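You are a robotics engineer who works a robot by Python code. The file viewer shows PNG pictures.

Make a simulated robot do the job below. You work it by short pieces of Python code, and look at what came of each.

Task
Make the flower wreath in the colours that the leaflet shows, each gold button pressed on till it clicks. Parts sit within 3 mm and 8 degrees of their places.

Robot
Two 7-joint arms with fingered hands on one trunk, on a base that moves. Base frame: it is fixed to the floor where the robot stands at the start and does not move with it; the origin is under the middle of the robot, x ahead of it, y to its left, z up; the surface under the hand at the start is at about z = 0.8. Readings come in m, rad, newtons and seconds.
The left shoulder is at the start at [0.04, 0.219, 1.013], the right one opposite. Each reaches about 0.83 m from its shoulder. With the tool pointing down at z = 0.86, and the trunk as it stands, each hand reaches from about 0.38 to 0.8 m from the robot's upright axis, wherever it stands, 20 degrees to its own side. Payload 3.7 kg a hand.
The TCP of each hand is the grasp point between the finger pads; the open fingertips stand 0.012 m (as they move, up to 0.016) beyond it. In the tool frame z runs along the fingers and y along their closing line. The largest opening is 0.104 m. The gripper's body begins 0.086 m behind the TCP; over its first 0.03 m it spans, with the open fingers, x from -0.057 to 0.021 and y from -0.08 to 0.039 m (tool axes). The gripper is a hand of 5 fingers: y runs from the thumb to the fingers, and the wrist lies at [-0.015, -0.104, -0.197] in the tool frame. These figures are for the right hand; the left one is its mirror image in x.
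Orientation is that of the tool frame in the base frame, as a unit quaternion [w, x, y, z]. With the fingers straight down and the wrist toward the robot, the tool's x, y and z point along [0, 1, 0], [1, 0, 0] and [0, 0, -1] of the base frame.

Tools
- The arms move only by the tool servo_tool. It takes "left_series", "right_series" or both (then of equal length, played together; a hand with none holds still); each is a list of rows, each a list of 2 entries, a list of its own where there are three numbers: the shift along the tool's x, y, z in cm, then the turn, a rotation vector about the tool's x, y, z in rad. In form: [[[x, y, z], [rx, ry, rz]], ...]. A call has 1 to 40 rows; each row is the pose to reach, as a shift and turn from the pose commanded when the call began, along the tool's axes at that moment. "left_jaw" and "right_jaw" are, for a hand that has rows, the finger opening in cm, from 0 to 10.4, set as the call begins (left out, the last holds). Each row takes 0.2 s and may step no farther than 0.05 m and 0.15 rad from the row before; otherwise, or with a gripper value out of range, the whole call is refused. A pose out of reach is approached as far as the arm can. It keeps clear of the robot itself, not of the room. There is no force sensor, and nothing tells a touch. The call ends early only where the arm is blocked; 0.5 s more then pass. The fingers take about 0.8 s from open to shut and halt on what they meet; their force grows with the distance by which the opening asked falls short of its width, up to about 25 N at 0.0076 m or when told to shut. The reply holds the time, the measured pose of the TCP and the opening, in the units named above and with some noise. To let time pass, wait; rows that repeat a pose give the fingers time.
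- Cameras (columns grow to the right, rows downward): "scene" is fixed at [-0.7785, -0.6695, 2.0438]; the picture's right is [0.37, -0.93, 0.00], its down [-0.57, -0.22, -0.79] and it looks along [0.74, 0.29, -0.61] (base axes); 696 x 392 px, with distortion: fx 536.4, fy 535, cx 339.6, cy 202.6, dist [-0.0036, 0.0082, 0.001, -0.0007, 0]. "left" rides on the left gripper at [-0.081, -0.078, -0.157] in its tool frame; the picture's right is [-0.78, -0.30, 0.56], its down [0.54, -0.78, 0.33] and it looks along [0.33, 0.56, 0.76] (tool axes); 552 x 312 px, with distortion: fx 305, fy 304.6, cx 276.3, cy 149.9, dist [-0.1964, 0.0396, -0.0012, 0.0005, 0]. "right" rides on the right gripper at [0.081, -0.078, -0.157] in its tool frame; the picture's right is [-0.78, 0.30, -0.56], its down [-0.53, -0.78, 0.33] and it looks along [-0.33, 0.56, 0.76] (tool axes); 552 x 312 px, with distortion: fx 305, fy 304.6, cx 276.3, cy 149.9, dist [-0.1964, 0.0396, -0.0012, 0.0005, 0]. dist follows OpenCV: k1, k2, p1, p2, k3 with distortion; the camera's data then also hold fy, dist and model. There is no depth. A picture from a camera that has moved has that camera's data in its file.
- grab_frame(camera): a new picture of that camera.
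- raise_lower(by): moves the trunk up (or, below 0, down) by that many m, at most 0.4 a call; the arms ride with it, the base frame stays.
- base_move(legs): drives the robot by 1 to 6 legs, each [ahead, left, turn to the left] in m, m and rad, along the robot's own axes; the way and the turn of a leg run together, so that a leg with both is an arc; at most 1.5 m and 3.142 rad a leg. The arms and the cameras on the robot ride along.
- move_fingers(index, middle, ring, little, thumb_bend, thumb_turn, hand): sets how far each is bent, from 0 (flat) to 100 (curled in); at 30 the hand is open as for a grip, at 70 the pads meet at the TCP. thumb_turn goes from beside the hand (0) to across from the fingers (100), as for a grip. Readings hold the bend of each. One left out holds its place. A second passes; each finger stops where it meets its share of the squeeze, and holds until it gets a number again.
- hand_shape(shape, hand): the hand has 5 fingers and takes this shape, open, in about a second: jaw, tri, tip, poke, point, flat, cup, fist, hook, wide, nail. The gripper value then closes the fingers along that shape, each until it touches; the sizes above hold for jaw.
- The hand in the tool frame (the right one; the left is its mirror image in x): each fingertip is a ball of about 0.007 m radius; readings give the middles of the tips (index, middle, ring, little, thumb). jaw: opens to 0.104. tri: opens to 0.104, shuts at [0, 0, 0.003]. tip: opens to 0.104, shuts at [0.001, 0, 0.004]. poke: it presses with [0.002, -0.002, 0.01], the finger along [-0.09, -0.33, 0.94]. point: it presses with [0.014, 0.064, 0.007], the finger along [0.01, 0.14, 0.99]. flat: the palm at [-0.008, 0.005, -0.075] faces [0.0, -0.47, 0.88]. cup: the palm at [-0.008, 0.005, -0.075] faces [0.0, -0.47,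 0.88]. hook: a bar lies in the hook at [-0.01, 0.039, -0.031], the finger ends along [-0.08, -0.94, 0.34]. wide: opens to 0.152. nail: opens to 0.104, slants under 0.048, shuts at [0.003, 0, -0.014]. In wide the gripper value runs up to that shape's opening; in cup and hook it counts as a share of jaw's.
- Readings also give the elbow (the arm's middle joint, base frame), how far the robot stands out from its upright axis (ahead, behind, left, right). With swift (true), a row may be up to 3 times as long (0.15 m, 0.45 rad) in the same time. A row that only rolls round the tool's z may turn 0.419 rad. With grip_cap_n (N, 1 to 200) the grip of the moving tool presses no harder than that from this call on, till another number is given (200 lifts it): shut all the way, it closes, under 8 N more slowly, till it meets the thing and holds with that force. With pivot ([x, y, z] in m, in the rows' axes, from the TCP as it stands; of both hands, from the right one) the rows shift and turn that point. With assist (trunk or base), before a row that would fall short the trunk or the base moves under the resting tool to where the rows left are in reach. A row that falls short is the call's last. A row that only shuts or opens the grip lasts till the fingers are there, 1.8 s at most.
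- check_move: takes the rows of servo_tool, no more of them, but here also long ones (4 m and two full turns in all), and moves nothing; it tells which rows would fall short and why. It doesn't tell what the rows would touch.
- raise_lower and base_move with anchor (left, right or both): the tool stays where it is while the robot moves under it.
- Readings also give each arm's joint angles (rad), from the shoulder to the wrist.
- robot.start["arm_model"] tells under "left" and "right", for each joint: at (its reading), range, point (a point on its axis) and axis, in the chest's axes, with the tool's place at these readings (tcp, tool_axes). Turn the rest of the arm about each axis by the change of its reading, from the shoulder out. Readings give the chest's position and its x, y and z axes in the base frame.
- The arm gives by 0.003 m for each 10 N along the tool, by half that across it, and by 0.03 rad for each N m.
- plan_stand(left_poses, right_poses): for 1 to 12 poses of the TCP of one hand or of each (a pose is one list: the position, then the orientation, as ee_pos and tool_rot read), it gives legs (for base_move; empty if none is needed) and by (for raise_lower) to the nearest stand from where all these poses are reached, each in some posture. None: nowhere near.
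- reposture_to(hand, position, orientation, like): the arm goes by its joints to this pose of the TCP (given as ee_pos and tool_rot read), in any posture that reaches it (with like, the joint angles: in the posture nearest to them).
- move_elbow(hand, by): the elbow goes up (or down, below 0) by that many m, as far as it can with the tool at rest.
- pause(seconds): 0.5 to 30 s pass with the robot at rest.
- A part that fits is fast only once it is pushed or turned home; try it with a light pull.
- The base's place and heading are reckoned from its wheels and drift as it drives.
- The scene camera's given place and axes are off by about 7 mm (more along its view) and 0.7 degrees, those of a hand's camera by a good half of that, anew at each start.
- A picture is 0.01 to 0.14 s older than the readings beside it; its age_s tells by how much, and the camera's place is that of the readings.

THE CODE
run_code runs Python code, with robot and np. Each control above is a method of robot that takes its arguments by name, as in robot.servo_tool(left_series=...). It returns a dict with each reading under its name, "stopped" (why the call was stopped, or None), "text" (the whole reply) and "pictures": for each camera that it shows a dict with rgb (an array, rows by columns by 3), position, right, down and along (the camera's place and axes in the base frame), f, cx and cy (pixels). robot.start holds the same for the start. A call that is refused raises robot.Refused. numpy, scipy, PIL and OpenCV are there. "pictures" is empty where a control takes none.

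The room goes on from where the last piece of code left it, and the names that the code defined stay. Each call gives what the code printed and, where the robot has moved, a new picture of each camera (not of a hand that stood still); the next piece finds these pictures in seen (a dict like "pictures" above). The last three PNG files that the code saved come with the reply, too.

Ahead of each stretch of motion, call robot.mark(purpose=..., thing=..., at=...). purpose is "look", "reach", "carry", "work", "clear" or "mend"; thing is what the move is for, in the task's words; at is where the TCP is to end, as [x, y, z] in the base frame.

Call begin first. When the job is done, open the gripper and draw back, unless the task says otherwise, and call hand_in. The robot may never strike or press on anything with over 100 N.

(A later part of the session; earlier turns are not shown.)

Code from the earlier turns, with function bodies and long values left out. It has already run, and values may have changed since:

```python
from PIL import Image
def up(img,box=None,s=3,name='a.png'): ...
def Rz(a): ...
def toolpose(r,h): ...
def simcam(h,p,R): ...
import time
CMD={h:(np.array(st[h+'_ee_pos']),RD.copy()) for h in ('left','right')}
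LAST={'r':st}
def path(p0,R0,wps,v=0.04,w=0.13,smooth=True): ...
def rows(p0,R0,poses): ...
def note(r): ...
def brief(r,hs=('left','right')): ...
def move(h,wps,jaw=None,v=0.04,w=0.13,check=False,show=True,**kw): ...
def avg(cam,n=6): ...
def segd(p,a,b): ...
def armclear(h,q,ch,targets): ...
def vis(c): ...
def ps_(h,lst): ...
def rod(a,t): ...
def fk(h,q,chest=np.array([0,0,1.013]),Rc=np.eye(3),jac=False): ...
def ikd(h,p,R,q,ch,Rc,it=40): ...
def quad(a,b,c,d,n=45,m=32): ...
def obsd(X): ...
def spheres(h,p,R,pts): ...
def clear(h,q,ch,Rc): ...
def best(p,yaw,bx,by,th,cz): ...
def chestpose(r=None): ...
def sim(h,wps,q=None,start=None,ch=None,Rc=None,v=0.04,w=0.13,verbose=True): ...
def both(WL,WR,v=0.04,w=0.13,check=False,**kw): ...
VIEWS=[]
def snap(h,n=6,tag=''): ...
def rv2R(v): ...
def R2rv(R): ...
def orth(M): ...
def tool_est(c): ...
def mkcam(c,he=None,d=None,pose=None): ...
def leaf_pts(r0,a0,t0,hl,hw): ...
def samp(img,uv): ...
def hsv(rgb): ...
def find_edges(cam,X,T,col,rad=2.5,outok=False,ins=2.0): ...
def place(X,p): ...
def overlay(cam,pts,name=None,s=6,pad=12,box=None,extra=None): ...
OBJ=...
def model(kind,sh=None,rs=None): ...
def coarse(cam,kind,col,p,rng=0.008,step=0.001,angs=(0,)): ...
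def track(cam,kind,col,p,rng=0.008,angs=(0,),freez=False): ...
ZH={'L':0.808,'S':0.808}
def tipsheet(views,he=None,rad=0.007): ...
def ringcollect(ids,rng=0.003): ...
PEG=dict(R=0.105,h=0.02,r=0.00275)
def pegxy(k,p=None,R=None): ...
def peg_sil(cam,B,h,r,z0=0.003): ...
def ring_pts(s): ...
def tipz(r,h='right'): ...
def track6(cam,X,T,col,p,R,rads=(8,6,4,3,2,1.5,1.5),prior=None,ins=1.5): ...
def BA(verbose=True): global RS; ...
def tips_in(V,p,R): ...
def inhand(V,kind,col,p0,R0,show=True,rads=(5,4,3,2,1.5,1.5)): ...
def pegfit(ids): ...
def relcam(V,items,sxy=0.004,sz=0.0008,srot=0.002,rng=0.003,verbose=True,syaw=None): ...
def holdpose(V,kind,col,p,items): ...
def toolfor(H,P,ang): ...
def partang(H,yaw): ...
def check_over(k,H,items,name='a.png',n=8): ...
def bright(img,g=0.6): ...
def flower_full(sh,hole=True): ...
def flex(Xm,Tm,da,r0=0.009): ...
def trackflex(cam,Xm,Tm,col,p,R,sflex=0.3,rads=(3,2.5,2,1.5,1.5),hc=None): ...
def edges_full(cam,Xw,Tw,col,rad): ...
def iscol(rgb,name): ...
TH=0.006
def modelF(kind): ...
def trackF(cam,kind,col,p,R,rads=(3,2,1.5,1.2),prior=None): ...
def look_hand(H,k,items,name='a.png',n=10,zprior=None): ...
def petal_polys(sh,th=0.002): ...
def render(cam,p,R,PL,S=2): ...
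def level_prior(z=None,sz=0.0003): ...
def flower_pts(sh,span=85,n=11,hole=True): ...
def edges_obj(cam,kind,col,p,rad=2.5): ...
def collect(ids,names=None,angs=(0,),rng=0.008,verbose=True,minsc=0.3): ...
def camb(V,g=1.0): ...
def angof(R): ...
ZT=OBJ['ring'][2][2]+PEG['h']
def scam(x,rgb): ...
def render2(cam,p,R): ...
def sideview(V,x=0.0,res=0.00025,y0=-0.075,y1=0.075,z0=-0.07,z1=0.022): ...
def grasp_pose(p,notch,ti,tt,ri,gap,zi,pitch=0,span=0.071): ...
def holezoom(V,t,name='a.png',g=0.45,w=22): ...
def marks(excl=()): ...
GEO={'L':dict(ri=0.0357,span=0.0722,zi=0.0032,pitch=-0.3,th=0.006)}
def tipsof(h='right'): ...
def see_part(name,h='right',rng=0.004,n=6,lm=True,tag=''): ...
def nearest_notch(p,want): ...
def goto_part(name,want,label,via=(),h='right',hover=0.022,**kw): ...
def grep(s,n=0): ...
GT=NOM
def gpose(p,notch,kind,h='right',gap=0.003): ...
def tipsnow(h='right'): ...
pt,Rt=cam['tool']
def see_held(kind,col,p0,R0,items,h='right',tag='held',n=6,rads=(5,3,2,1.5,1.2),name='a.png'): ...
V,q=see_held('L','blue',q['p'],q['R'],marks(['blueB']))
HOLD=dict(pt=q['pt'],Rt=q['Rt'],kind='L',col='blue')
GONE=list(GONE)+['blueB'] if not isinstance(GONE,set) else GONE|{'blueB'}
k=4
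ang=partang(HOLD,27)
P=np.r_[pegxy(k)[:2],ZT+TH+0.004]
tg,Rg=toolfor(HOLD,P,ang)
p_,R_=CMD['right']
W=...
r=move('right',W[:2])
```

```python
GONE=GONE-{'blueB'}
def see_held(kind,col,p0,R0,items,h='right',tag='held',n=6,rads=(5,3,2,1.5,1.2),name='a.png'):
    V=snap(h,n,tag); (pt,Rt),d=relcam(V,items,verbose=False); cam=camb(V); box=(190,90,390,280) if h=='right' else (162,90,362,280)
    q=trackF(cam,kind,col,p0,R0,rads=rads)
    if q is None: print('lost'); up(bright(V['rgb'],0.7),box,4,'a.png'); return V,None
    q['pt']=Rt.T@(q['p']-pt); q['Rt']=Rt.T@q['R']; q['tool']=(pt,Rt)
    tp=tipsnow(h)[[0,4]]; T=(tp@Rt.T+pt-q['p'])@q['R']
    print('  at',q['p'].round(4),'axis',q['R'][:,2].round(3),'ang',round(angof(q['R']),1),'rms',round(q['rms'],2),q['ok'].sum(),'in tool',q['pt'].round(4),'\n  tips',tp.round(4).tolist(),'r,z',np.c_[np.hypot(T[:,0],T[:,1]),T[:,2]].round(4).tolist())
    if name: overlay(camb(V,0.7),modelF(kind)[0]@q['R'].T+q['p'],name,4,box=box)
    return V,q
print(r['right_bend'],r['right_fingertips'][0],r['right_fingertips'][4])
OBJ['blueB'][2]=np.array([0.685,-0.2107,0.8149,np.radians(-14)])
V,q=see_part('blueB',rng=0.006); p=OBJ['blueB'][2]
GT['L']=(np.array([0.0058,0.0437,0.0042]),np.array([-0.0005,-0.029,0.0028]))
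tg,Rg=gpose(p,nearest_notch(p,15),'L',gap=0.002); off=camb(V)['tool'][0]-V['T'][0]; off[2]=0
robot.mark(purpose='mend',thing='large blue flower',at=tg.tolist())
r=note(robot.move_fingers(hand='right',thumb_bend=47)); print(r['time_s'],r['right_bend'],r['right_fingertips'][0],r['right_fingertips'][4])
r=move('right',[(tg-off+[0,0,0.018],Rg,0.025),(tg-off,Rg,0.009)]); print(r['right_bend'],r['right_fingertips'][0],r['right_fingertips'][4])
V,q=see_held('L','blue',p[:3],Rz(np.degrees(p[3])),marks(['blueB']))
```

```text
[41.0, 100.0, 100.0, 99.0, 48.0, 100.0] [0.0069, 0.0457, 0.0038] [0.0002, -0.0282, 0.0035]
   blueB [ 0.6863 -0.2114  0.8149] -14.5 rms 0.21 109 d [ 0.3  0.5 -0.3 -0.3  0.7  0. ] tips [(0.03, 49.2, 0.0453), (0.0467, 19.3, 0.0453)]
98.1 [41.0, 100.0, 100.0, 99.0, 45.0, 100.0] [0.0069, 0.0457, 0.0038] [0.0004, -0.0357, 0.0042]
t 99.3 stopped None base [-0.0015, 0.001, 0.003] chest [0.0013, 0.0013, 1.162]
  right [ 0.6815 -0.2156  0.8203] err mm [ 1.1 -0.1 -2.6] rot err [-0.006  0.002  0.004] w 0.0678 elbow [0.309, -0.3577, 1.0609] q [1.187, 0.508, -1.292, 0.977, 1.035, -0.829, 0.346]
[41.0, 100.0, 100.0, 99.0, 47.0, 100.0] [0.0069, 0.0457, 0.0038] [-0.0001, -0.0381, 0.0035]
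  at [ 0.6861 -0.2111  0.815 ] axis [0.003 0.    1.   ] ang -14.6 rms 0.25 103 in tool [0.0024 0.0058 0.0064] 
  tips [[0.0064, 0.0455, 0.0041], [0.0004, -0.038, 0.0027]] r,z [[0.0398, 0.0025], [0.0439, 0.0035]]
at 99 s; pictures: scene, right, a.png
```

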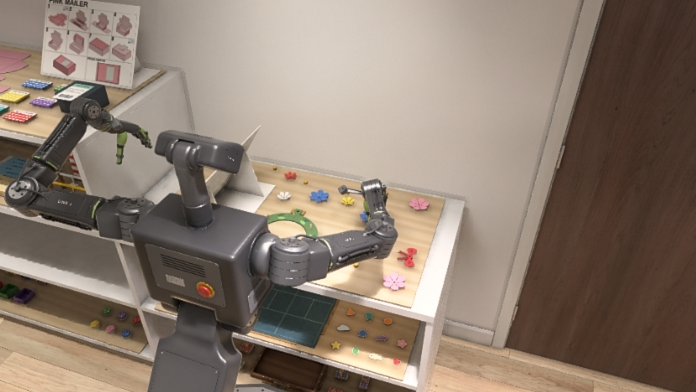

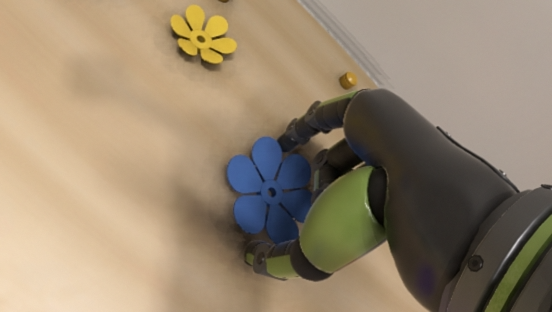

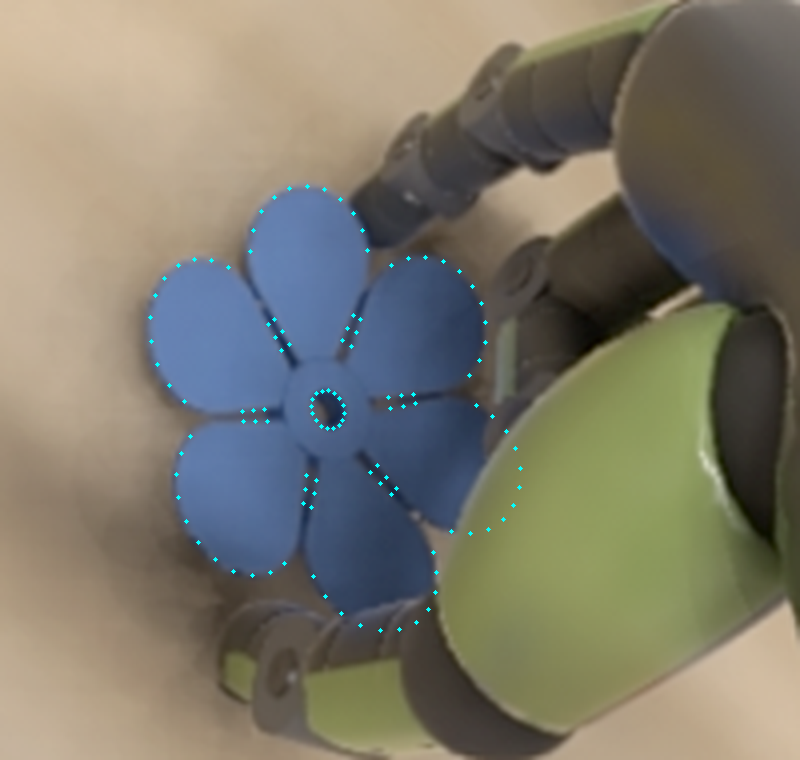

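```python
p_,R_=CMD['right']
r=move('right',[(p_+[0,0,0.0007]-R_[:,1]*0.0015,R_)])
r=note(robot.move_fingers(hand='right',thumb_bend=67)); print(r['time_s'],r['right_bend'],r['right_fingertips'][0],r['right_fingertips'][4])
time.sleep(1.0)
V,q=see_held('L','blue',q['p'],q['R'],marks(['blueB']))
```

```text
t 100.0 stopped None base [-0.0015, 0.001, 0.003] chest [0.0012, 0.0013, 1.162]
  right [ 0.6792 -0.2156  0.8227] err mm [ 0.2  0.2 -0.9] rot err [-0.005  0.001  0.004] w 0.0678 elbow [0.3052, -0.3586, 1.0622] q [1.185, 0.515, -1.292, 0.988, 1.031, -0.833, 0.351]
101.2 [40.0, 100.0, 100.0, 99.0, 50.0, 100.0] [0.006, 0.0463, 0.0039] [-0.0012, -0.0252, 0.0031]
  at [ 0.6903 -0.211   0.8148] axis [ 0.003 -0.     1.   ] ang -13.3 rms 0.3 96 in tool [0.0021 0.0114 0.0075] 
  tips [[0.0056, 0.0458, 0.0038], [-0.0018, -0.0247, 0.0024]] r,z [[0.0345, 0.0039], [0.0364, 0.0049]]
at 101 s; pictures: scene, right, a.png
```

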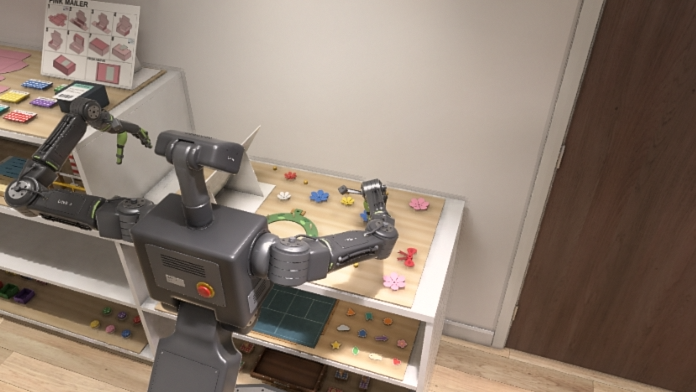

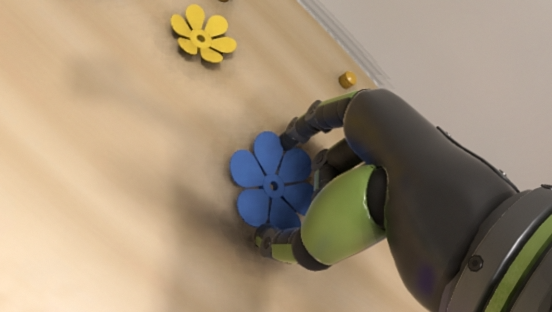

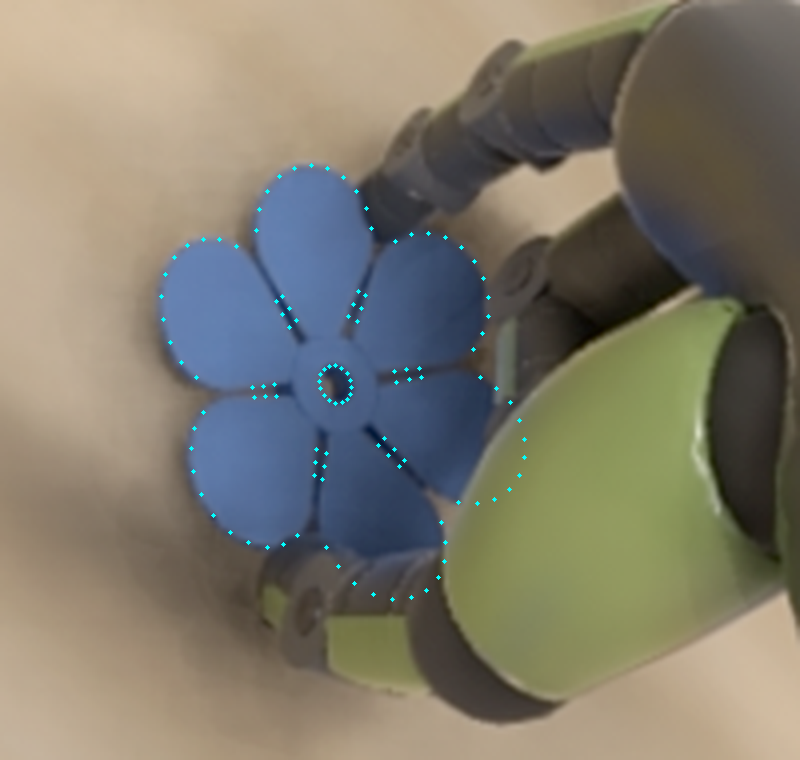

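```python
HOLD=dict(pt=q['pt'],Rt=q['Rt'],kind='L',col='blue'); GONE=GONE|{'blueB'}
k=4; ang=partang(HOLD,27); P=np.r_[pegxy(k)[:2],ZT+TH+0.004]; tg,Rg=toolfor(HOLD,P,ang)
p_,R_=CMD['right']
robot.mark(purpose='carry',thing='large blue flower',at=tg.tolist())
r=move('right',[(p_+[0,0,0.012],R_,0.008),(p_+[-0.01,0.005,0.035],R_,0.02)])
pt,Rt=CMD['right']; V,q=see_held('L','blue',pt+Rt@HOLD['pt'],Rt@HOLD['Rt'],marks())
if q is not None and np.linalg.norm(q['pt']-HOLD['pt'])<0.003 and q['R'][2,2]>0.995:
    HOLD.update(pt=q['pt'],Rt=q['Rt']); tg,Rg=toolfor(HOLD,P,ang)
    r=move('right',[(tg+[0.02,-0.015,0.02],Rg,0.045),(tg+[0,0,0.012],Rg,0.02),(tg,Rg,0.008)])
    V,t=look_hand(HOLD,k,['ring','on3'])
```

```text
t 103.1 stopped None base [-0.0015, 0.001, 0.003] chest [0.0012, 0.0012, 1.1622]
  right [ 0.6678 -0.209   0.8583] err mm [-1.2  1.8 -0.3] rot err [-0.006  0.002  0.004] w 0.0556 elbow [0.303, -0.3752, 1.0796] q [1.241, 0.572, -1.319, 1.129, 1.028, -0.908, 0.44]
  at [ 0.6803 -0.204   0.85  ] axis [-0.015  0.005  1.   ] ang -14.8 rms 0.31 94 in tool [0.0023 0.0133 0.0078] 
  tips [[0.0052, 0.0478, 0.0038], [-0.001, -0.0236, 0.0044]] r,z [[0.0346, 0.0036], [0.0369, 0.0037]]
t 106.0 stopped None base [-0.0015, 0.001, 0.003] chest [0.0011, 0.0013, 1.1621]
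  right [ 0.3751 -0.0159  0.8581] err mm [0.4 1.1 1.8] rot err [-0.004  0.003 -0.005] w 0.0555 elbow [0.2856, -0.3698, 1.0301] q [1.072, 0.559, -1.464, 2.225, 0.564, -1.421, 1.15]
  landmarks [('ring', 79), ('on3', 113)] rms 0.21 d [-0.1  0.1  0.  -0.4 -0.1 -0.1]
  hub-peg [ 0.32  0.78 31.5 ] bottom [ 0.34  0.75 25.5 ] rigid [ 0.24  0.71 31.7 ] axis [-0.003  0.006  1.   ] rms 0.32 86 tips [(0.0344, 29.8, 0.0041), (0.0359, 31.1, 0.0046)]
at 106 s; pictures: scene, right, a.png
```

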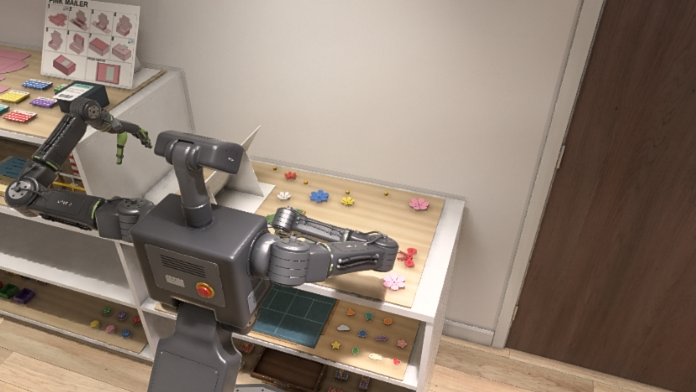

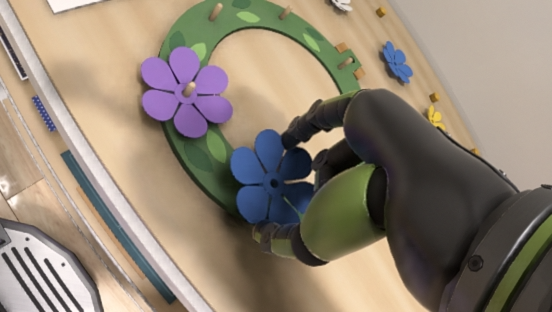

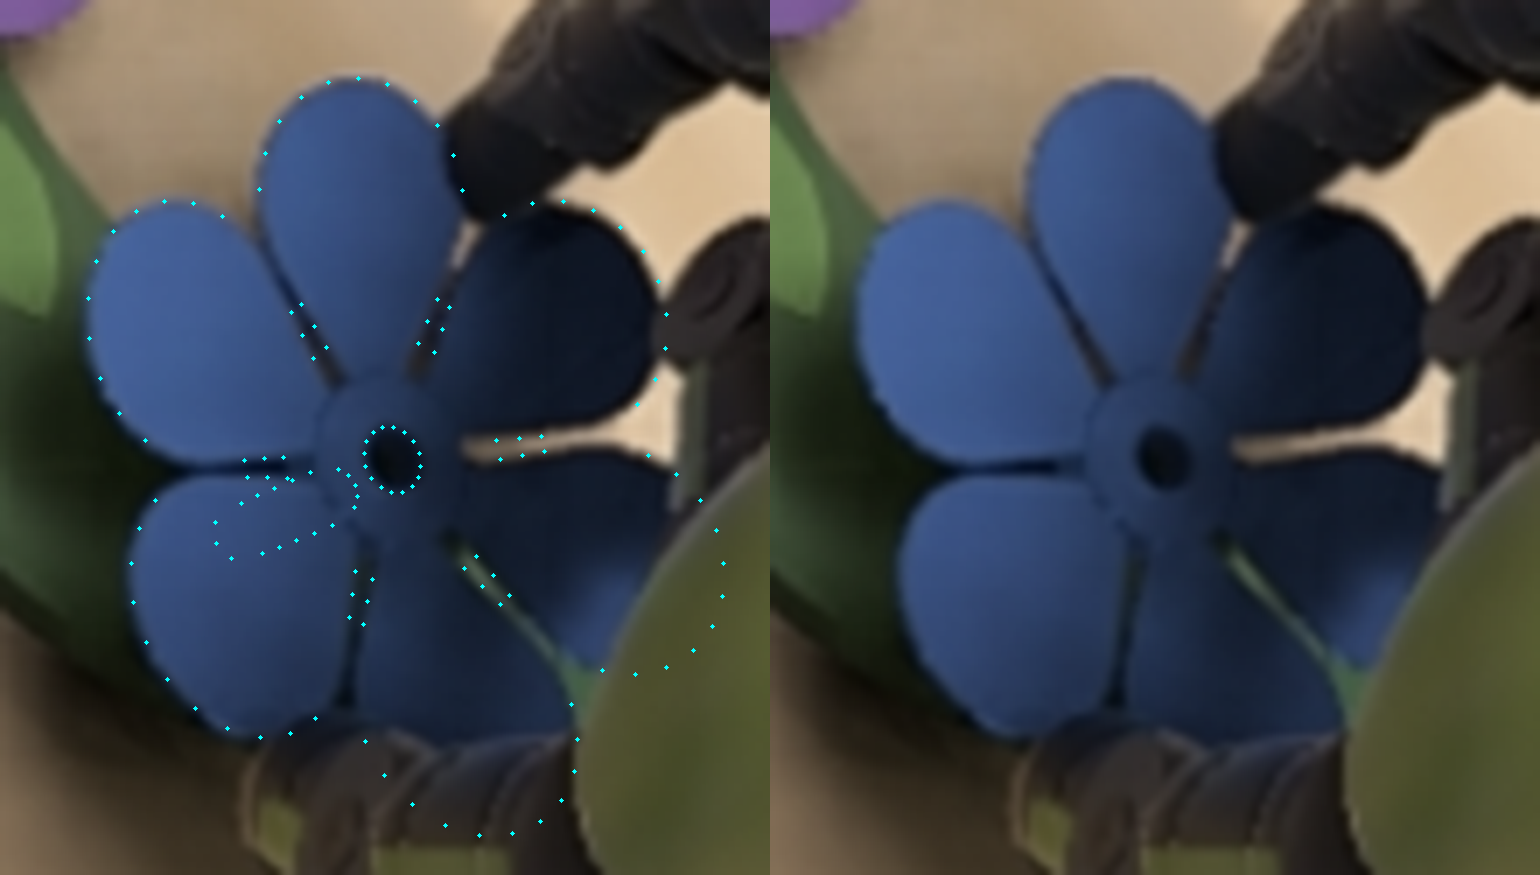

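```python
def offs(t,k,th=None):
    return t['p']-(th or TH)*t['R'][:,2]-pegxy(k)
def adjust(t,k,zb,gain=1.0,h='right',step=0.004,first=None,th=None):
    o=offs(t,k,th); p,R=CMD[h]; d=np.r_[-gain*o[:2],zb-o[2]]; W=[]
    if first is not None: W.append((p+np.r_[d[:2],first],R))
    W.append((p+d,R,step)); return move(h,W,show=False)
def relook(k,items,**kw):
    H=HOLD; V,t=look_hand(H,k,items,**kw)
    if t is not None:
        t['slip']=t['pt']-H['pt']; t['dtilt']=np.degrees(np.arccos(np.clip(t['Rt'][:,2]@H['Rt'][:,2],-1,1)))
        print('   in-hand shift mm',(t['slip']*1000).round(2),'tilt change',round(t['dtilt'],2),'ang',round(angof(t['R']),1))
    return V,t
HOLD.update(pt=t['pt'],Rt=t['Rt'])
r=adjust(t,k,PEG['h']+0.001); V,t=relook(k,['ring','on3'])
```

```text
landmarks [('ring', 75), ('on3', 114)] rms 0.23 d [-0.3 -0.4 -0.5 -0.7  0.4  0.4]
  hub-peg [-0.52 -0.04 26.11] bottom [-0.5  -0.07 20.11] rigid [-0.89 -0.06 26.63] axis [-0.003  0.004  1.   ] rms 0.35 89 tips [(0.0346, 30.3, 0.0051), (0.0357, 30.3, 0.0056)]
   in-hand shift mm [-0.16  0.34  0.51] tilt change 0.09 ang 2.2
at 107 s; pictures: scene, right, a.png
```

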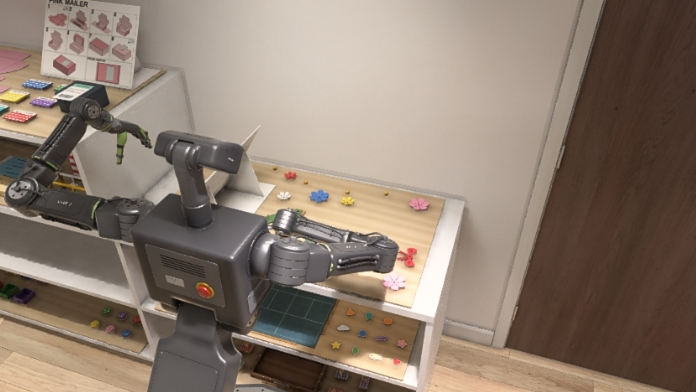

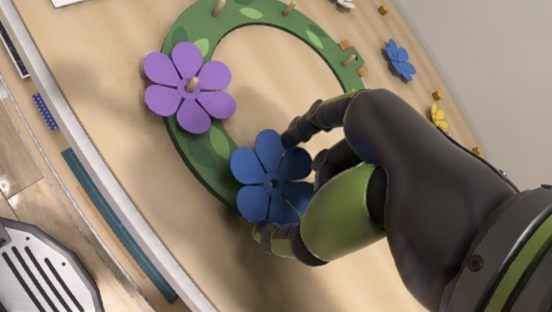

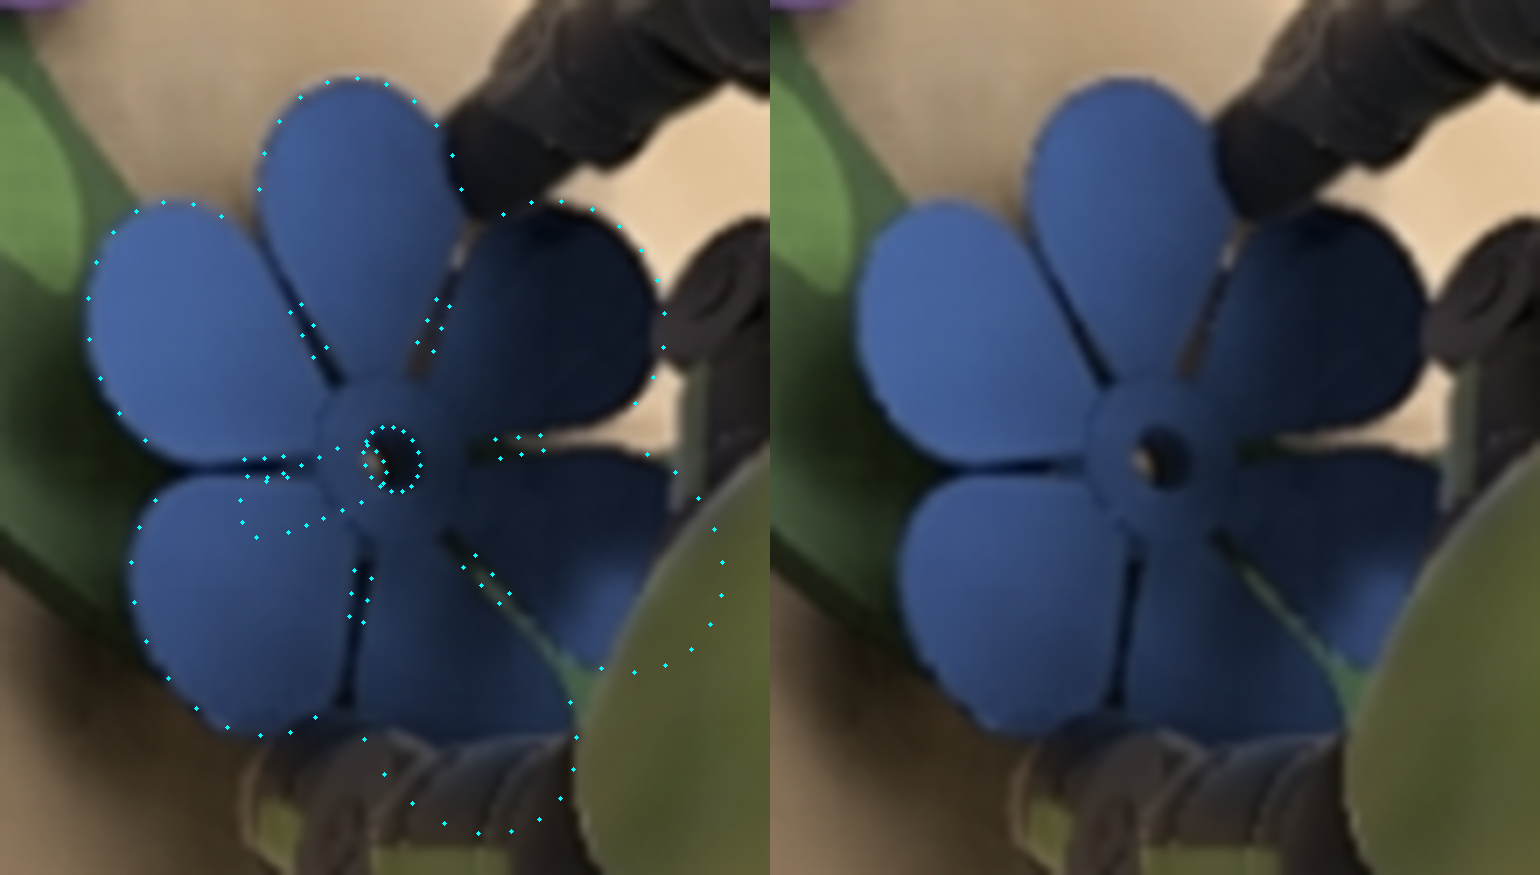

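```python
HOLD.update(pt=t['pt'],Rt=t['Rt'])
r=adjust(t,k,PEG['h']-0.003,gain=0.6); V,t=relook(k,['ring','on3'])
```

```text
landmarks [('ring', 72), ('on3', 113)] rms 0.22 d [-0.9  0.  -0.6 -0.8  0.2  0.2]
  hub-peg [-0.62  0.32 23.65] bottom [-0.64  0.29 17.65] rigid [-0.32  0.27 23.31] axis [0.003 0.005 1.   ] rms 0.33 92 tips [(0.0351, 29.0, 0.005), (0.0352, 31.8, 0.0052)]
   in-hand shift mm [ 0.18 -0.25 -0.34] tilt change 0.38 ang 2.1
at 108 s; pictures: scene, a.png
```

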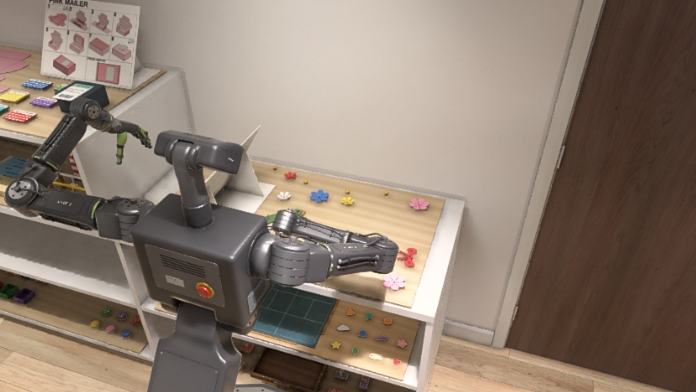

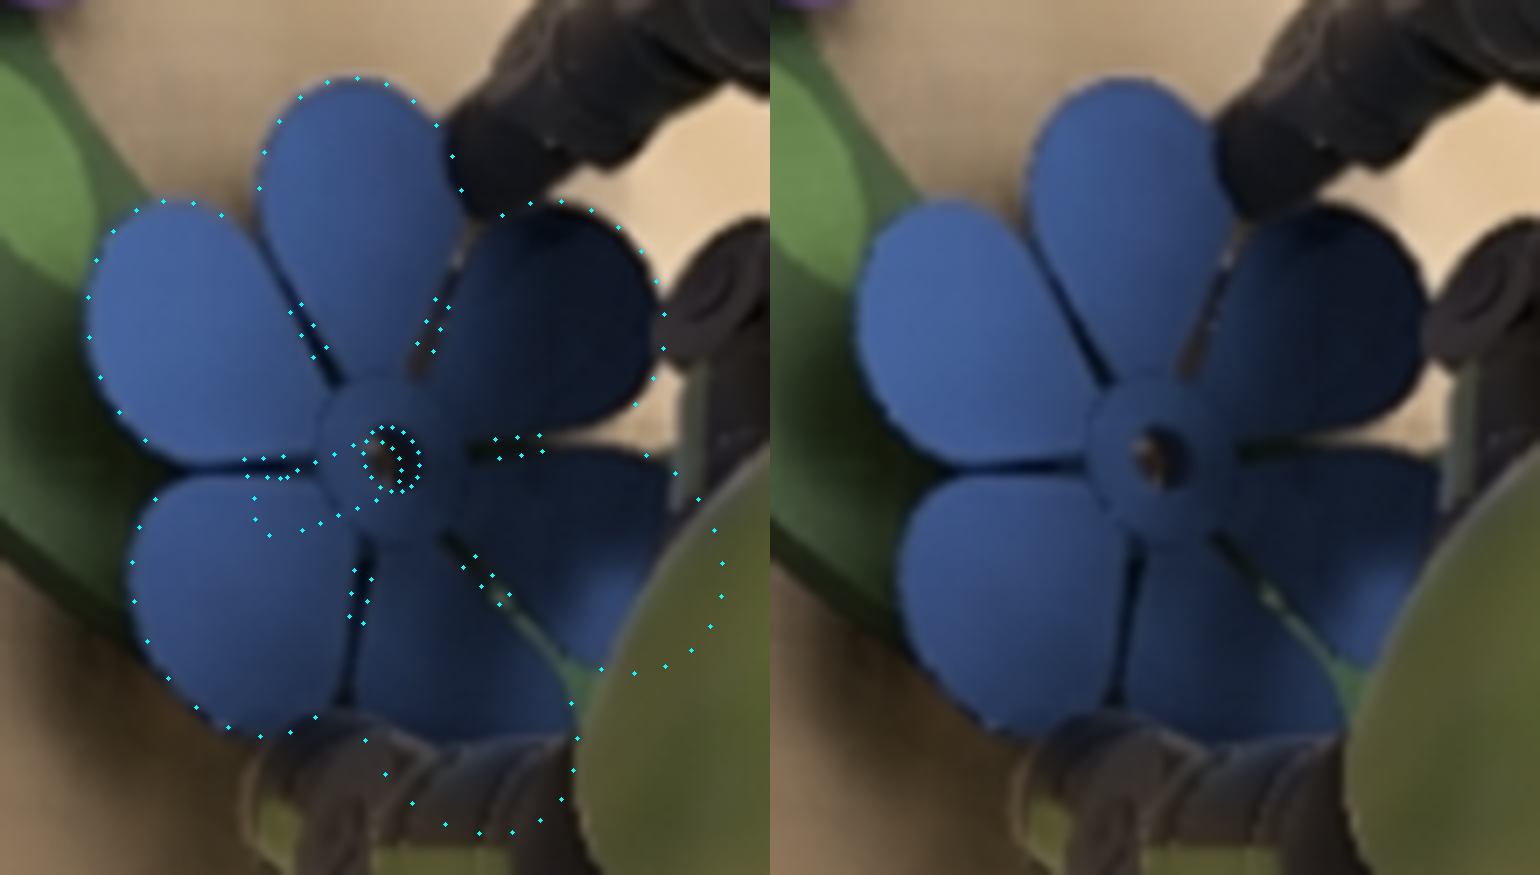

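```python
HOLD.update(pt=t['pt'],Rt=t['Rt'])
r=adjust(t,k,0.0008,gain=0.5,step=0.005); V,t=relook(k,['ring','on3'],name=None)
if t is not None and t['dtilt']<2 and offs(t,k)[2]<0.0025:
    p_,R_=CMD['right']; tg=p_+R_[:,1]*0.004+[0,0,0.045]
    robot.mark(purpose='clear',thing='large blue flower',at=tg.tolist())
    r=note(robot.move_fingers(hand='right',index=41,thumb_bend=47)); print(r['time_s'],r['right_bend'],r['right_fingertips'][0],r['right_fingertips'][4])
    V,q=see_held('L','blue',t['p'],t['R'],['ring','on3'])
```

```text
landmarks [('ring', 71), ('on3', 114)] rms 0.24 d [ 0.2  0.  -0.3 -0.7 -1.6  0.1]
  hub-peg [-0.31 -0.12  7.47] bottom [-0.46  0.18  1.48] rigid [ 0.05 -0.69  6.59] axis [ 0.025 -0.05   0.998] rms 0.32 91 tips [(0.0343, 30.1, 0.0028), (0.0361, 31.9, 0.0042)]
   in-hand shift mm [ 0.68 -0.06 -0.88] tilt change 3.44 ang 1.8
at 109 s; pictures: scene, right
```

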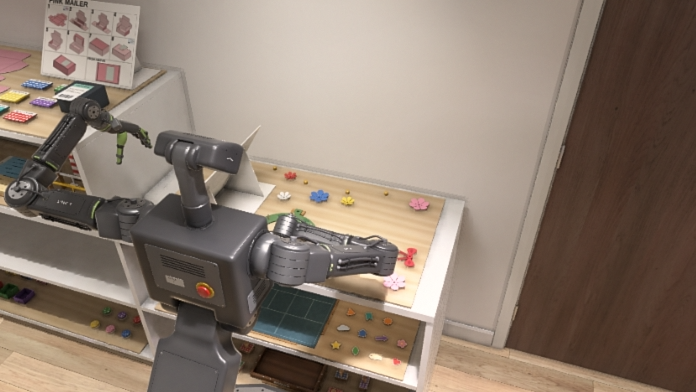

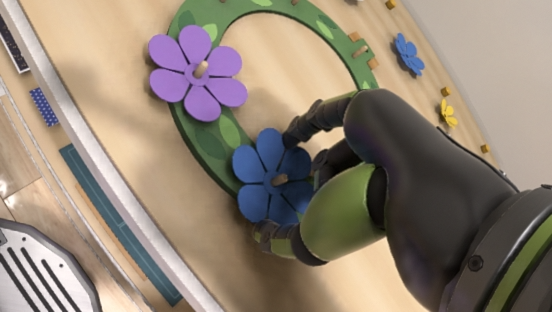

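```python
p_,R_=CMD['right']; tg=p_+R_[:,1]*0.004+[0,0,0.045]
robot.mark(purpose='clear',thing='large blue flower',at=tg.tolist())
r=note(robot.move_fingers(hand='right',index=41,thumb_bend=47)); print(r['time_s'],r['right_bend'],r['right_fingertips'][0],r['right_fingertips'][4])
V,q=see_held('L','blue',t['p'],t['R'],['ring','on3']); print(((q['p']-pegxy(4))*1000).round(2))
```

```text
110.0 [40.0, 100.0, 100.0, 99.0, 43.0, 100.0] [0.0062, 0.046, 0.0048] [0.0004, -0.0384, 0.0038]
  at [ 0.3847 -0.0089  0.8246] axis [-0.026 -0.021  0.999] ang 2.6 rms 0.39 100 in tool [0.003  0.0116 0.0079] 
  tips [[0.0061, 0.0462, 0.0035], [-0.0004, -0.0384, 0.0044]] r,z [[0.0349, 0.003], [0.0499, 0.0056]]
[-0.54 -0.1   6.82]
at 110 s; pictures: scene, right, a.png
```

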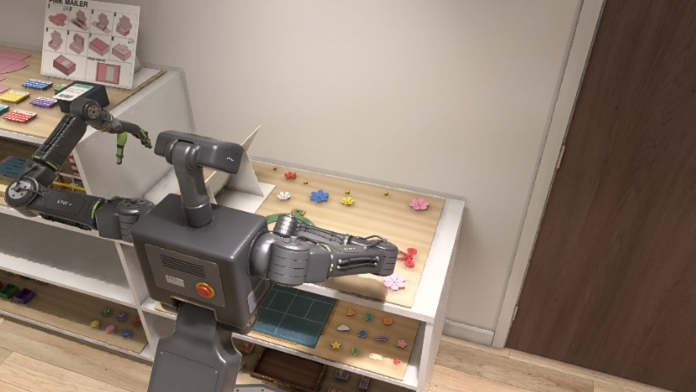

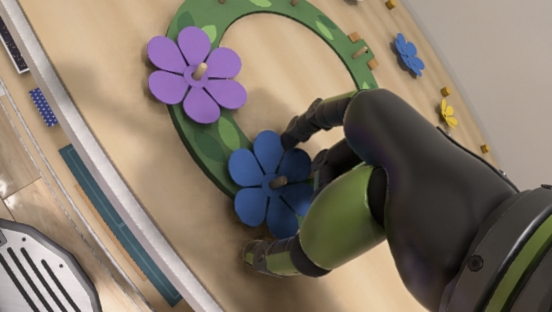

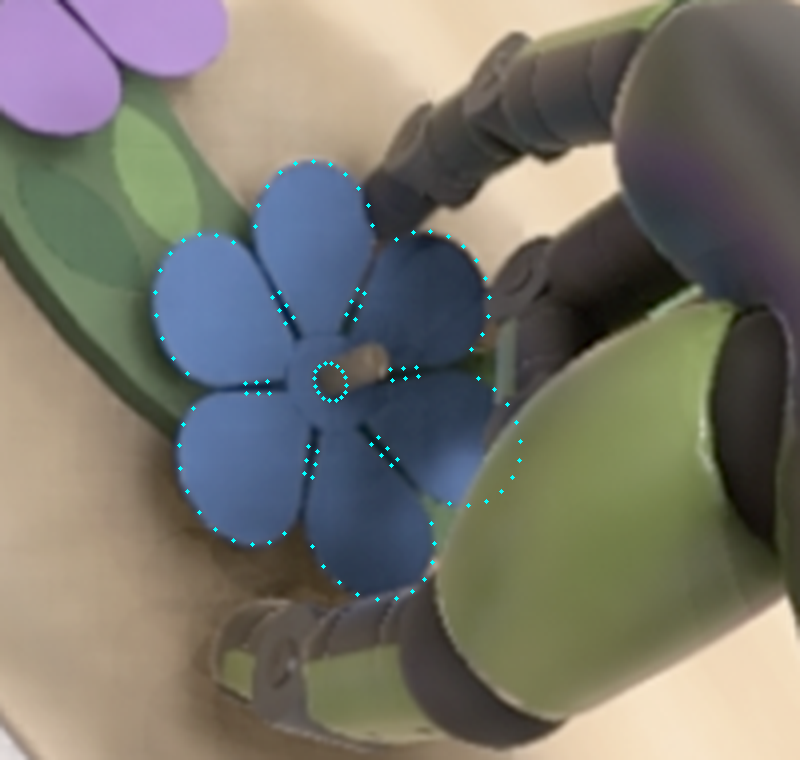

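```python
GT['L']=(np.array([0.0058,0.046,0.0042]),np.array([-0.001,-0.0255,0.0028]))
p_,R_=CMD['right']; W0=[(p_+R_[:,1]*0.005+[0,0,0.001],R_),(p_+R_[:,1]*0.006+[0,0,0.018],R_,0.018),(p_+R_[:,1]*0.006+[0,0,0.045],R_,0.03)]
p=OBJ['pinkB'][2]
for want in (-11,49):
    tg,Rg=gpose(p,nearest_notch(p,want),'L',gap=0.002); print(want,tg.round(4))
    q1,_,_=sim('right',W0+[(tg+[0,0.02,0.045],Rg),(tg,Rg)])
    t2,R2=toolfor(HOLD,np.r_[pegxy(2)[:2],0.85],partang(HOLD,27)); sim('right',[(tg+[0,0,0.04],Rg),(t2+[0,0,0.02],R2),(t2-[0,0,0.026],R2)],q=q1,start=(tg,Rg))
r=move('right',W0)
OBJ['on4']=['L','blue',np.r_[pegxy(4)[:2],OBJ['on3'][2][2],np.radians(2.3)]]
V=snap('right',6,'placed4'); relcam(V,['ring','on3']); cam=camb(V)
q=trackF(cam,'L','blue',OBJ['on4'][2][:3],Rz(2.3)); print(((q['p']-pegxy(4))*1000).round(2),q['R'][:,2].round(3),angof(q['R']),q['rms'],OBJ['on3'][2][:3]-pegxy(3))
```

```text
-11 [ 0.3934 -0.3889  0.8229]
right err 0.0 {'leaf': 0.202, 'wall': 0.469, 'box': 0.594, 'body': 0.092, 'table': 0.106, 'cam': 0.059} q [ 0.89  1.5  -1.41  2.15  0.53 -0.91  1.37] elbow [ 0.073 -0.533  1.141]
right err 0.0 {'leaf': 0.056, 'wall': 0.406, 'box': 0.446, 'body': 0.068, 'table': 0.116, 'cam': 0.059} q [ 1.11  0.07 -1.5   1.62  0.56 -1.31  1.11] elbow [ 0.325 -0.22   1.024]
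49 [ 0.3976 -0.3966  0.8229]
right err 0.0001 {'leaf': 0.202, 'wall': 0.457, 'box': 0.594, 'body': 0.1, 'table': 0.106, 'cam': 0.059} q [ 1.06  1.52 -1.52  1.77  1.97 -0.6  -0.84] elbow [ 0.072 -0.533  1.147]
right err 0.0001 {'leaf': 0.056, 'wall': 0.406, 'box': 0.446, 'body': 0.07, 'table': 0.116, 'cam': 0.059} q [ 1.14  0.07 -1.53  1.62  0.58 -1.29  1.13] elbow [ 0.328 -0.221  1.031]
t 111.1 stopped None base [-0.0015, 0.001, 0.003] chest [0.0011, 0.0013, 1.1623]
  right [ 0.3805 -0.0163  0.8779] err mm [ 0.2 -1.2 -0. ] rot err [-0.001 -0.004 -0.002] w 0.0691 elbow [0.2909, -0.3713, 1.0404] q [1.112, 0.56, -1.433, 2.234, 0.62, -1.438, 1.138]
  landmarks [('ring', 107), ('on3', 114)] rms 0.23 d [ 0.9 -0.1 -0.2 -0.5 -0.6 -0.3]
[-0.93  0.12  7.53] [ 0.002 -0.002  1.   ] 1.2059463259662435 0.20298265803864168 [-0.00025421  0.00001191  0.00627104]
at 111 s; pictures: scene, right
```

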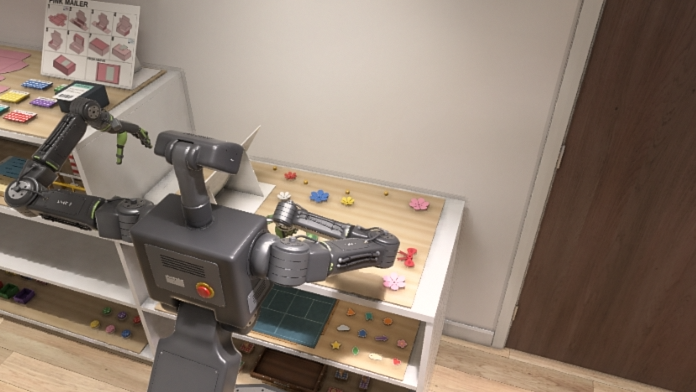

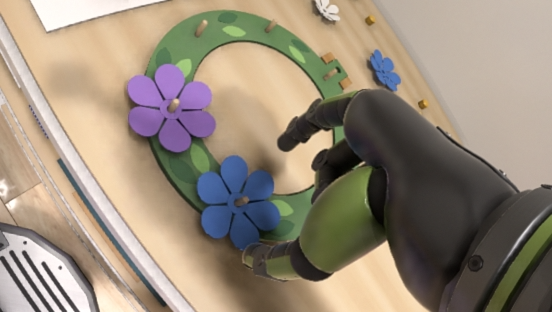

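```python
def record(nm,V,kind,col,k,z):
    cam=camb(V); q=trackF(cam,kind,col,np.r_[pegxy(k)[:2],z],Rz(2.2),prior=level_prior(z,0.0002))
    OBJ[nm]=[kind,col,np.r_[q['p'][:2],z,np.radians(angof(q['R']))]]; print(' ',nm,((q['p']-pegxy(k))*1000).round(2),round(angof(q['R']),1),round(q['rms'],2),q['ok'].sum())
record('on4',V,'L','blue',4,OBJ['on3'][2][2])
def approach(name,want,label,via=(),h='right',hover=0.020,gap=0.002,rng=0.008,**kw):
    kind,col,p=OBJ[name][:3]; tg,Rg=gpose(p,nearest_notch(p,want),kind,h,gap)
    W=list(via)+[(tg+[0,0,hover+0.018],Rg,0.045),(tg+[0,0,hover],Rg,0.02)]
    qq,e,w=sim(h,W+[(tg,Rg)])
    if e>0.002 or w['leaf']<0.012 or w['box']<0.012: print('NOT MOVED'); return None,None
    robot.mark(purpose='reach',thing=label,at=tg.tolist())
    r=move(h,W,**kw); V,q=see_part(name,h,rng)
    if q['rms']>0.5 or q['ok'].sum()<50: print('unsure'); return V,None
    p=OBJ[name][2]; tg,Rg=gpose(p,nearest_notch(p,want),kind,h,gap)
    off=camb(V)['tool'][0]-V['T'][0]; off[2]=0
    r=move(h,[(tg-off+[0,0,0.004],Rg,0.009),(tg-off,Rg)])
    return see_held(kind,col,p[:3],Rz(np.degrees(p[3])),marks([name]),h=h,tag=name)
V,q=approach('pinkB',-11,'large pink flower')
```

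```text
on4 [-0.27 -0.02  6.32] 1.2 0.26 110
right err 0.0 {'leaf': 0.233, 'wall': 0.471, 'box': 0.627, 'body': 0.093, 'table': 0.106, 'cam': 0.059} q [ 0.88  1.5  -1.4   2.15  0.53 -0.91  1.37] elbow [ 0.073 -0.533  1.141]
t 114.2 stopped None base [-0.0015, 0.001, 0.003] chest [-0.0004, -0.0003, 1.1626]
  right [ 0.394  -0.3893  0.842 ] err mm [ 0.6 -0.4 -0.9] rot err [-0.002  0.003 -0.   ] w 0.0683 elbow [0.0636, -0.5329, 1.1486] q [0.874, 1.534, -1.328, 2.182, 0.607, -0.941, 1.311]
no landmarks
   pinkB [ 0.402  -0.3886  0.8149] 19.0 rms 0.23 112 d [0. 0. 0. 0. 0. 0.] tips [(0.0369, 29.7, 0.0242), (0.0465, 27.2, 0.024)]
t 115.2 stopped None base [-0.0015, 0.001, 0.003] chest [-0.0004, -0.0003, 1.1626]
  right [ 0.3946 -0.3893  0.8245] err mm [ 1.4 -0.9  1.6] rot err [-0.002  0.003 -0.001] w 0.0683 elbow [0.0736, -0.5349, 1.1414] q [0.84, 1.503, -1.349, 2.154, 0.539, -0.922, 1.358]
no landmarks
  at [ 0.4024 -0.3895  0.8155] axis [-0.001  0.006  1.   ] ang 20.4 rms 0.3 99 in tool [0.0011 0.0083 0.0081] 
  tips [[0.0063, 0.0448, 0.0041], [-0.0003, -0.0377, 0.0027]] r,z [[0.0369, 0.004], [0.046, 0.0054]]
at 115 s; pictures: scene, right, a.png
```

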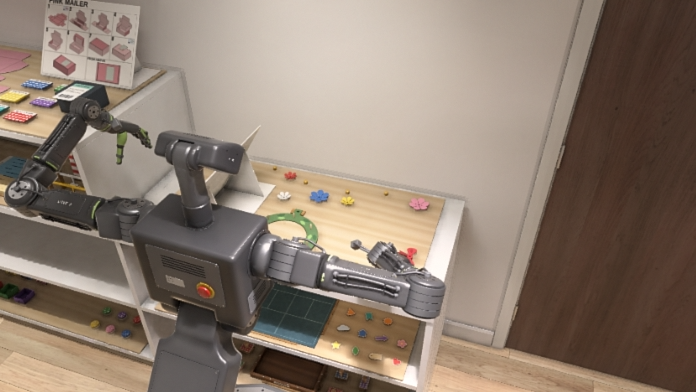

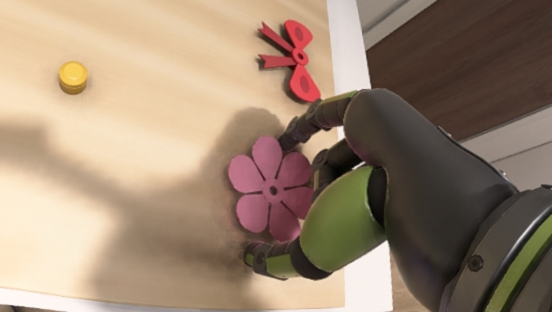

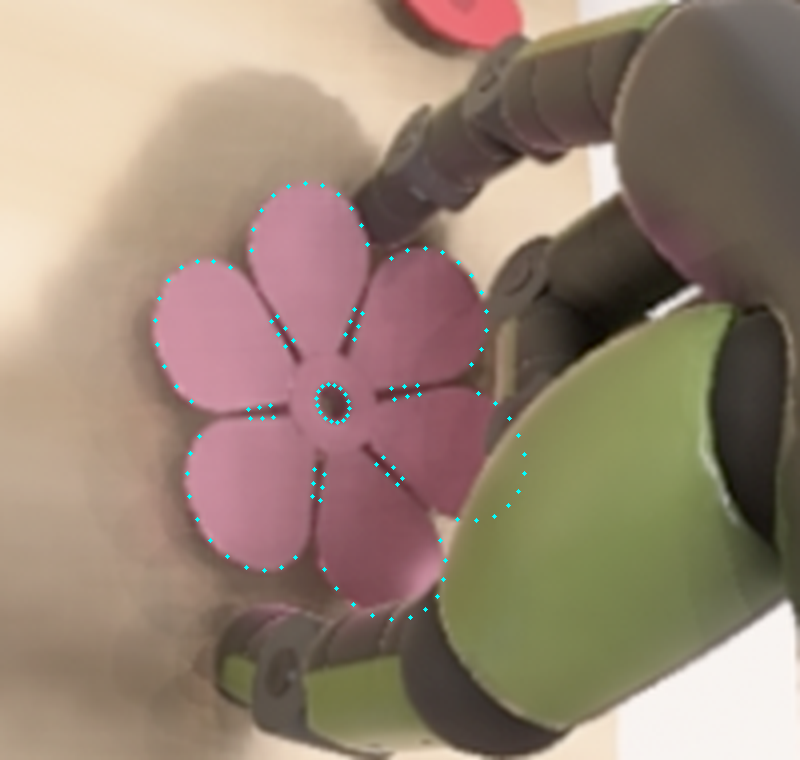

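```python
VBOW=[VIEWS[-2],VIEWS[-1]]
def close_on(name,q,thumb=67,h='right'):
    global HOLD,GONE
    kind,col=OBJ[name][:2]
    r=note(robot.move_fingers(hand=h,thumb_bend=thumb)); time.sleep(0.6)
    pt,Rt=q['tool']; V,q=see_held(kind,col,q['p']+Rt[:,1]*0.002,q['R'],marks([name]),h=h,tag='grip '+name)
    if q is None or q['R'][2,2]<0.995: print('TILTED or lost'); return V,None
    HOLD=dict(pt=q['pt'],Rt=q['Rt'],kind=kind,col=col,h=h,name=name); return V,q
def carry(k,yaw,label,items,zseat=0.0,via=(),lift=0.035,above=0.004,side=(0,0),th=None):
    global GONE
    H=HOLD; h=H['h']; GONE=GONE|{H['name']}; th=th or TH
    ang=partang(H,yaw); P=np.r_[pegxy(k)[:2],ZT+th+above]; tg,Rg=toolfor(H,P,ang); p_,R_=CMD[h]
    d=(tg-p_)*[1,1,0]; d/=np.linalg.norm(d)
    W0=[(p_+[0,0,0.012],R_,0.008),(p_+d*0.01+[0,0,lift],R_,0.025)]
    f=lambda tg,Rg:list(via)+[(tg-d*0.02+[side[0],side[1],0.02],Rg,0.045),(tg+[0,0,0.010],Rg,0.02),(tg,Rg,0.006)]
    qq,e,w=sim(h,W0+f(tg,Rg)+[(tg-[0,0,0.025],Rg)])
    if e>0.002 or w['leaf']<0.012 or w['box']<0.012: print('NOT MOVED'); return None,None
    robot.mark(purpose='carry',thing=label,at=tg.tolist())
    r=move(h,W0,show=False); pt,Rt=CMD[h]
    V,q=see_held(H['kind'],H['col'],pt+Rt@H['pt'],Rt@H['Rt'],marks(),h=h)
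    if q is None or np.linalg.norm(q['pt']-H['pt'])>0.0035 or q['R'][2,2]<0.995: print('HOLD CHANGED'); return V,None
    H.update(pt=q['pt'],Rt=q['Rt']); tg,Rg=toolfor(H,P,ang)
    r=move(h,f(tg,Rg)); V,t=relook(k,items)
    if t is not None: H.update(pt=t['pt'],Rt=t['Rt'])
    return V,t
V,q=close_on('pinkB',q)
k=2; items=['ring','on3','on4']
if q is not None: V,t=carry(k,27,'large pink flower',items)
```

```text
no landmarks
  at [ 0.4051 -0.389   0.8151] axis [-0.002  0.01   1.   ] ang 19.8 rms 0.28 93 in tool [0.0022 0.0107 0.0084] 
  tips [[0.0056, 0.046, 0.0031], [-0.002, -0.0257, 0.0027]] r,z [[0.0355, 0.0053], [0.0367, 0.0057]]
right err 0.0001 {'leaf': 0.059, 'wall': 0.405, 'box': 0.443, 'body': 0.064, 'table': 0.112, 'cam': 0.059} q [ 1.08  0.06 -1.47  1.61  0.52 -1.33  1.1 ] elbow [ 0.319 -0.217  1.016]
no landmarks
lost
HOLD CHANGED
at 118 s; pictures: scene, right, a.png
```

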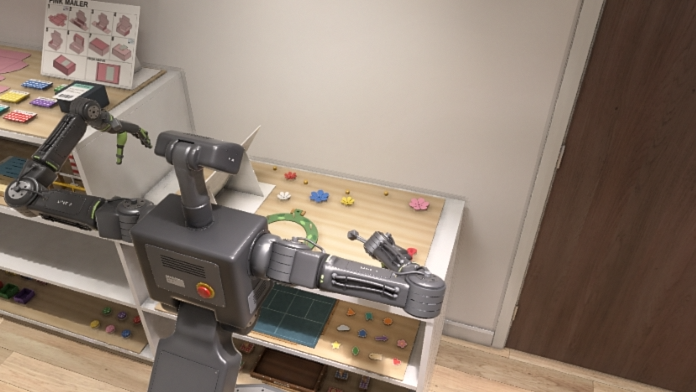

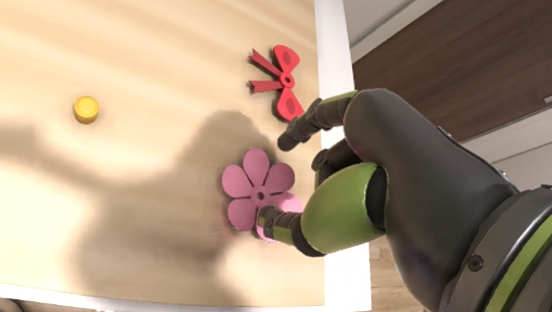

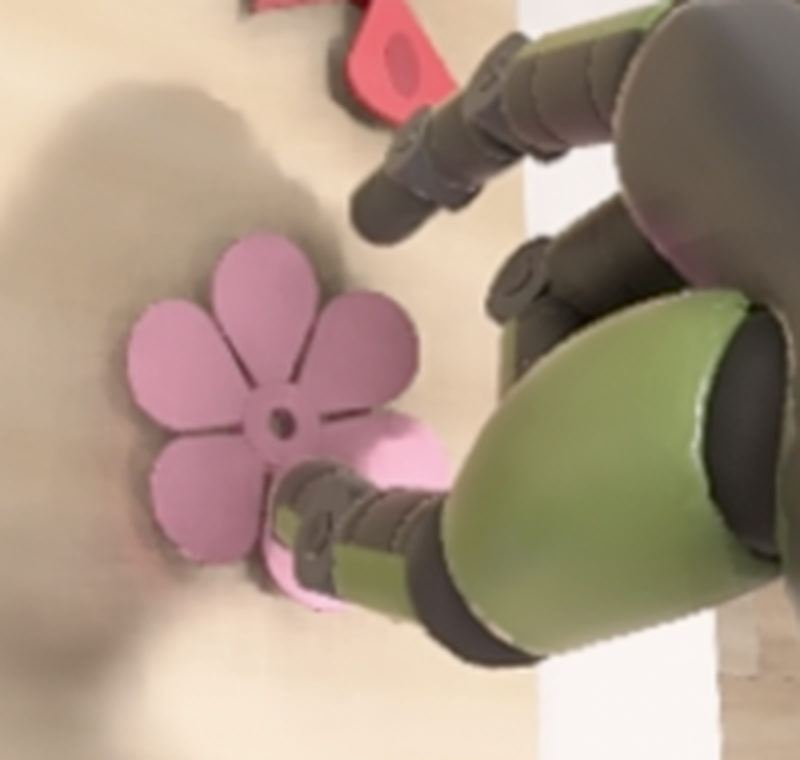

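```python
GONE=GONE-{'pinkB'}; VBOW.append(VIEWS[-1])
GEO['L'].update(zi=0.0026,pitch=-0.6)
def level_check(q,h='right',lo=0.0015,hi=0.0040,aim=0.0029):
    """ball heights over the hub top by camera and by readings; one correction if outside the window"""
    tp=tipsnow(h)[[0,4]]; pt,Rt=q['tool']; zc=((tp@Rt.T+pt-q['p'])@q['R'])[:,2]
    pm,Rm=toolpose(LAST['r'],h); zr=(tp@Rt.T+pm)[:,2]-ZH[q['kind']]
    z=(zc.mean()*0.6+zr.mean()*0.4); print('  ball heights cam',zc.round(4),'reading',zr.round(4),'->',round(z,4))
    return 0.0 if lo<=z<=hi else aim-z
print(ZH)
OBJ['pinkB'][2]=np.array([0.405,-0.389,0.8149,np.radians(19.8)])
robot.mark(purpose='mend',thing='large pink flower',at=[0.396,-0.389,0.8215])
r=note(robot.move_fingers(hand='right',index=41,thumb_bend=47)); print(r['time_s'],r['right_bend'],r['right_fingertips'][0],r['right_fingertips'][4])
time.sleep(0.8); V,q=see_part('pinkB',rng=0.006); tp=tipsnow()[[0,4]]; print(tp.round(4))
```

```text
{'L': np.float64(0.8148964371289177), 'S': np.float64(0.8141930999167173)}
119.1 [42.0, 100.0, 100.0, 99.0, 54.0, 100.0] [0.0056, 0.043, 0.004] [0.0012, -0.0257, 0.0031]
no landmarks
   pinkB [ 0.4084 -0.3888  0.8149] 19.4 rms 0.25 104 d [0. 0. 0. 0. 0. 0.] tips [(0.0291, 47.9, 0.0386), (0.0427, 14.4, 0.0393)]
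[[ 0.006   0.0439  0.0041]
 [ 0.001  -0.0265  0.0027]]
at 119 s; pictures: scene, right
```

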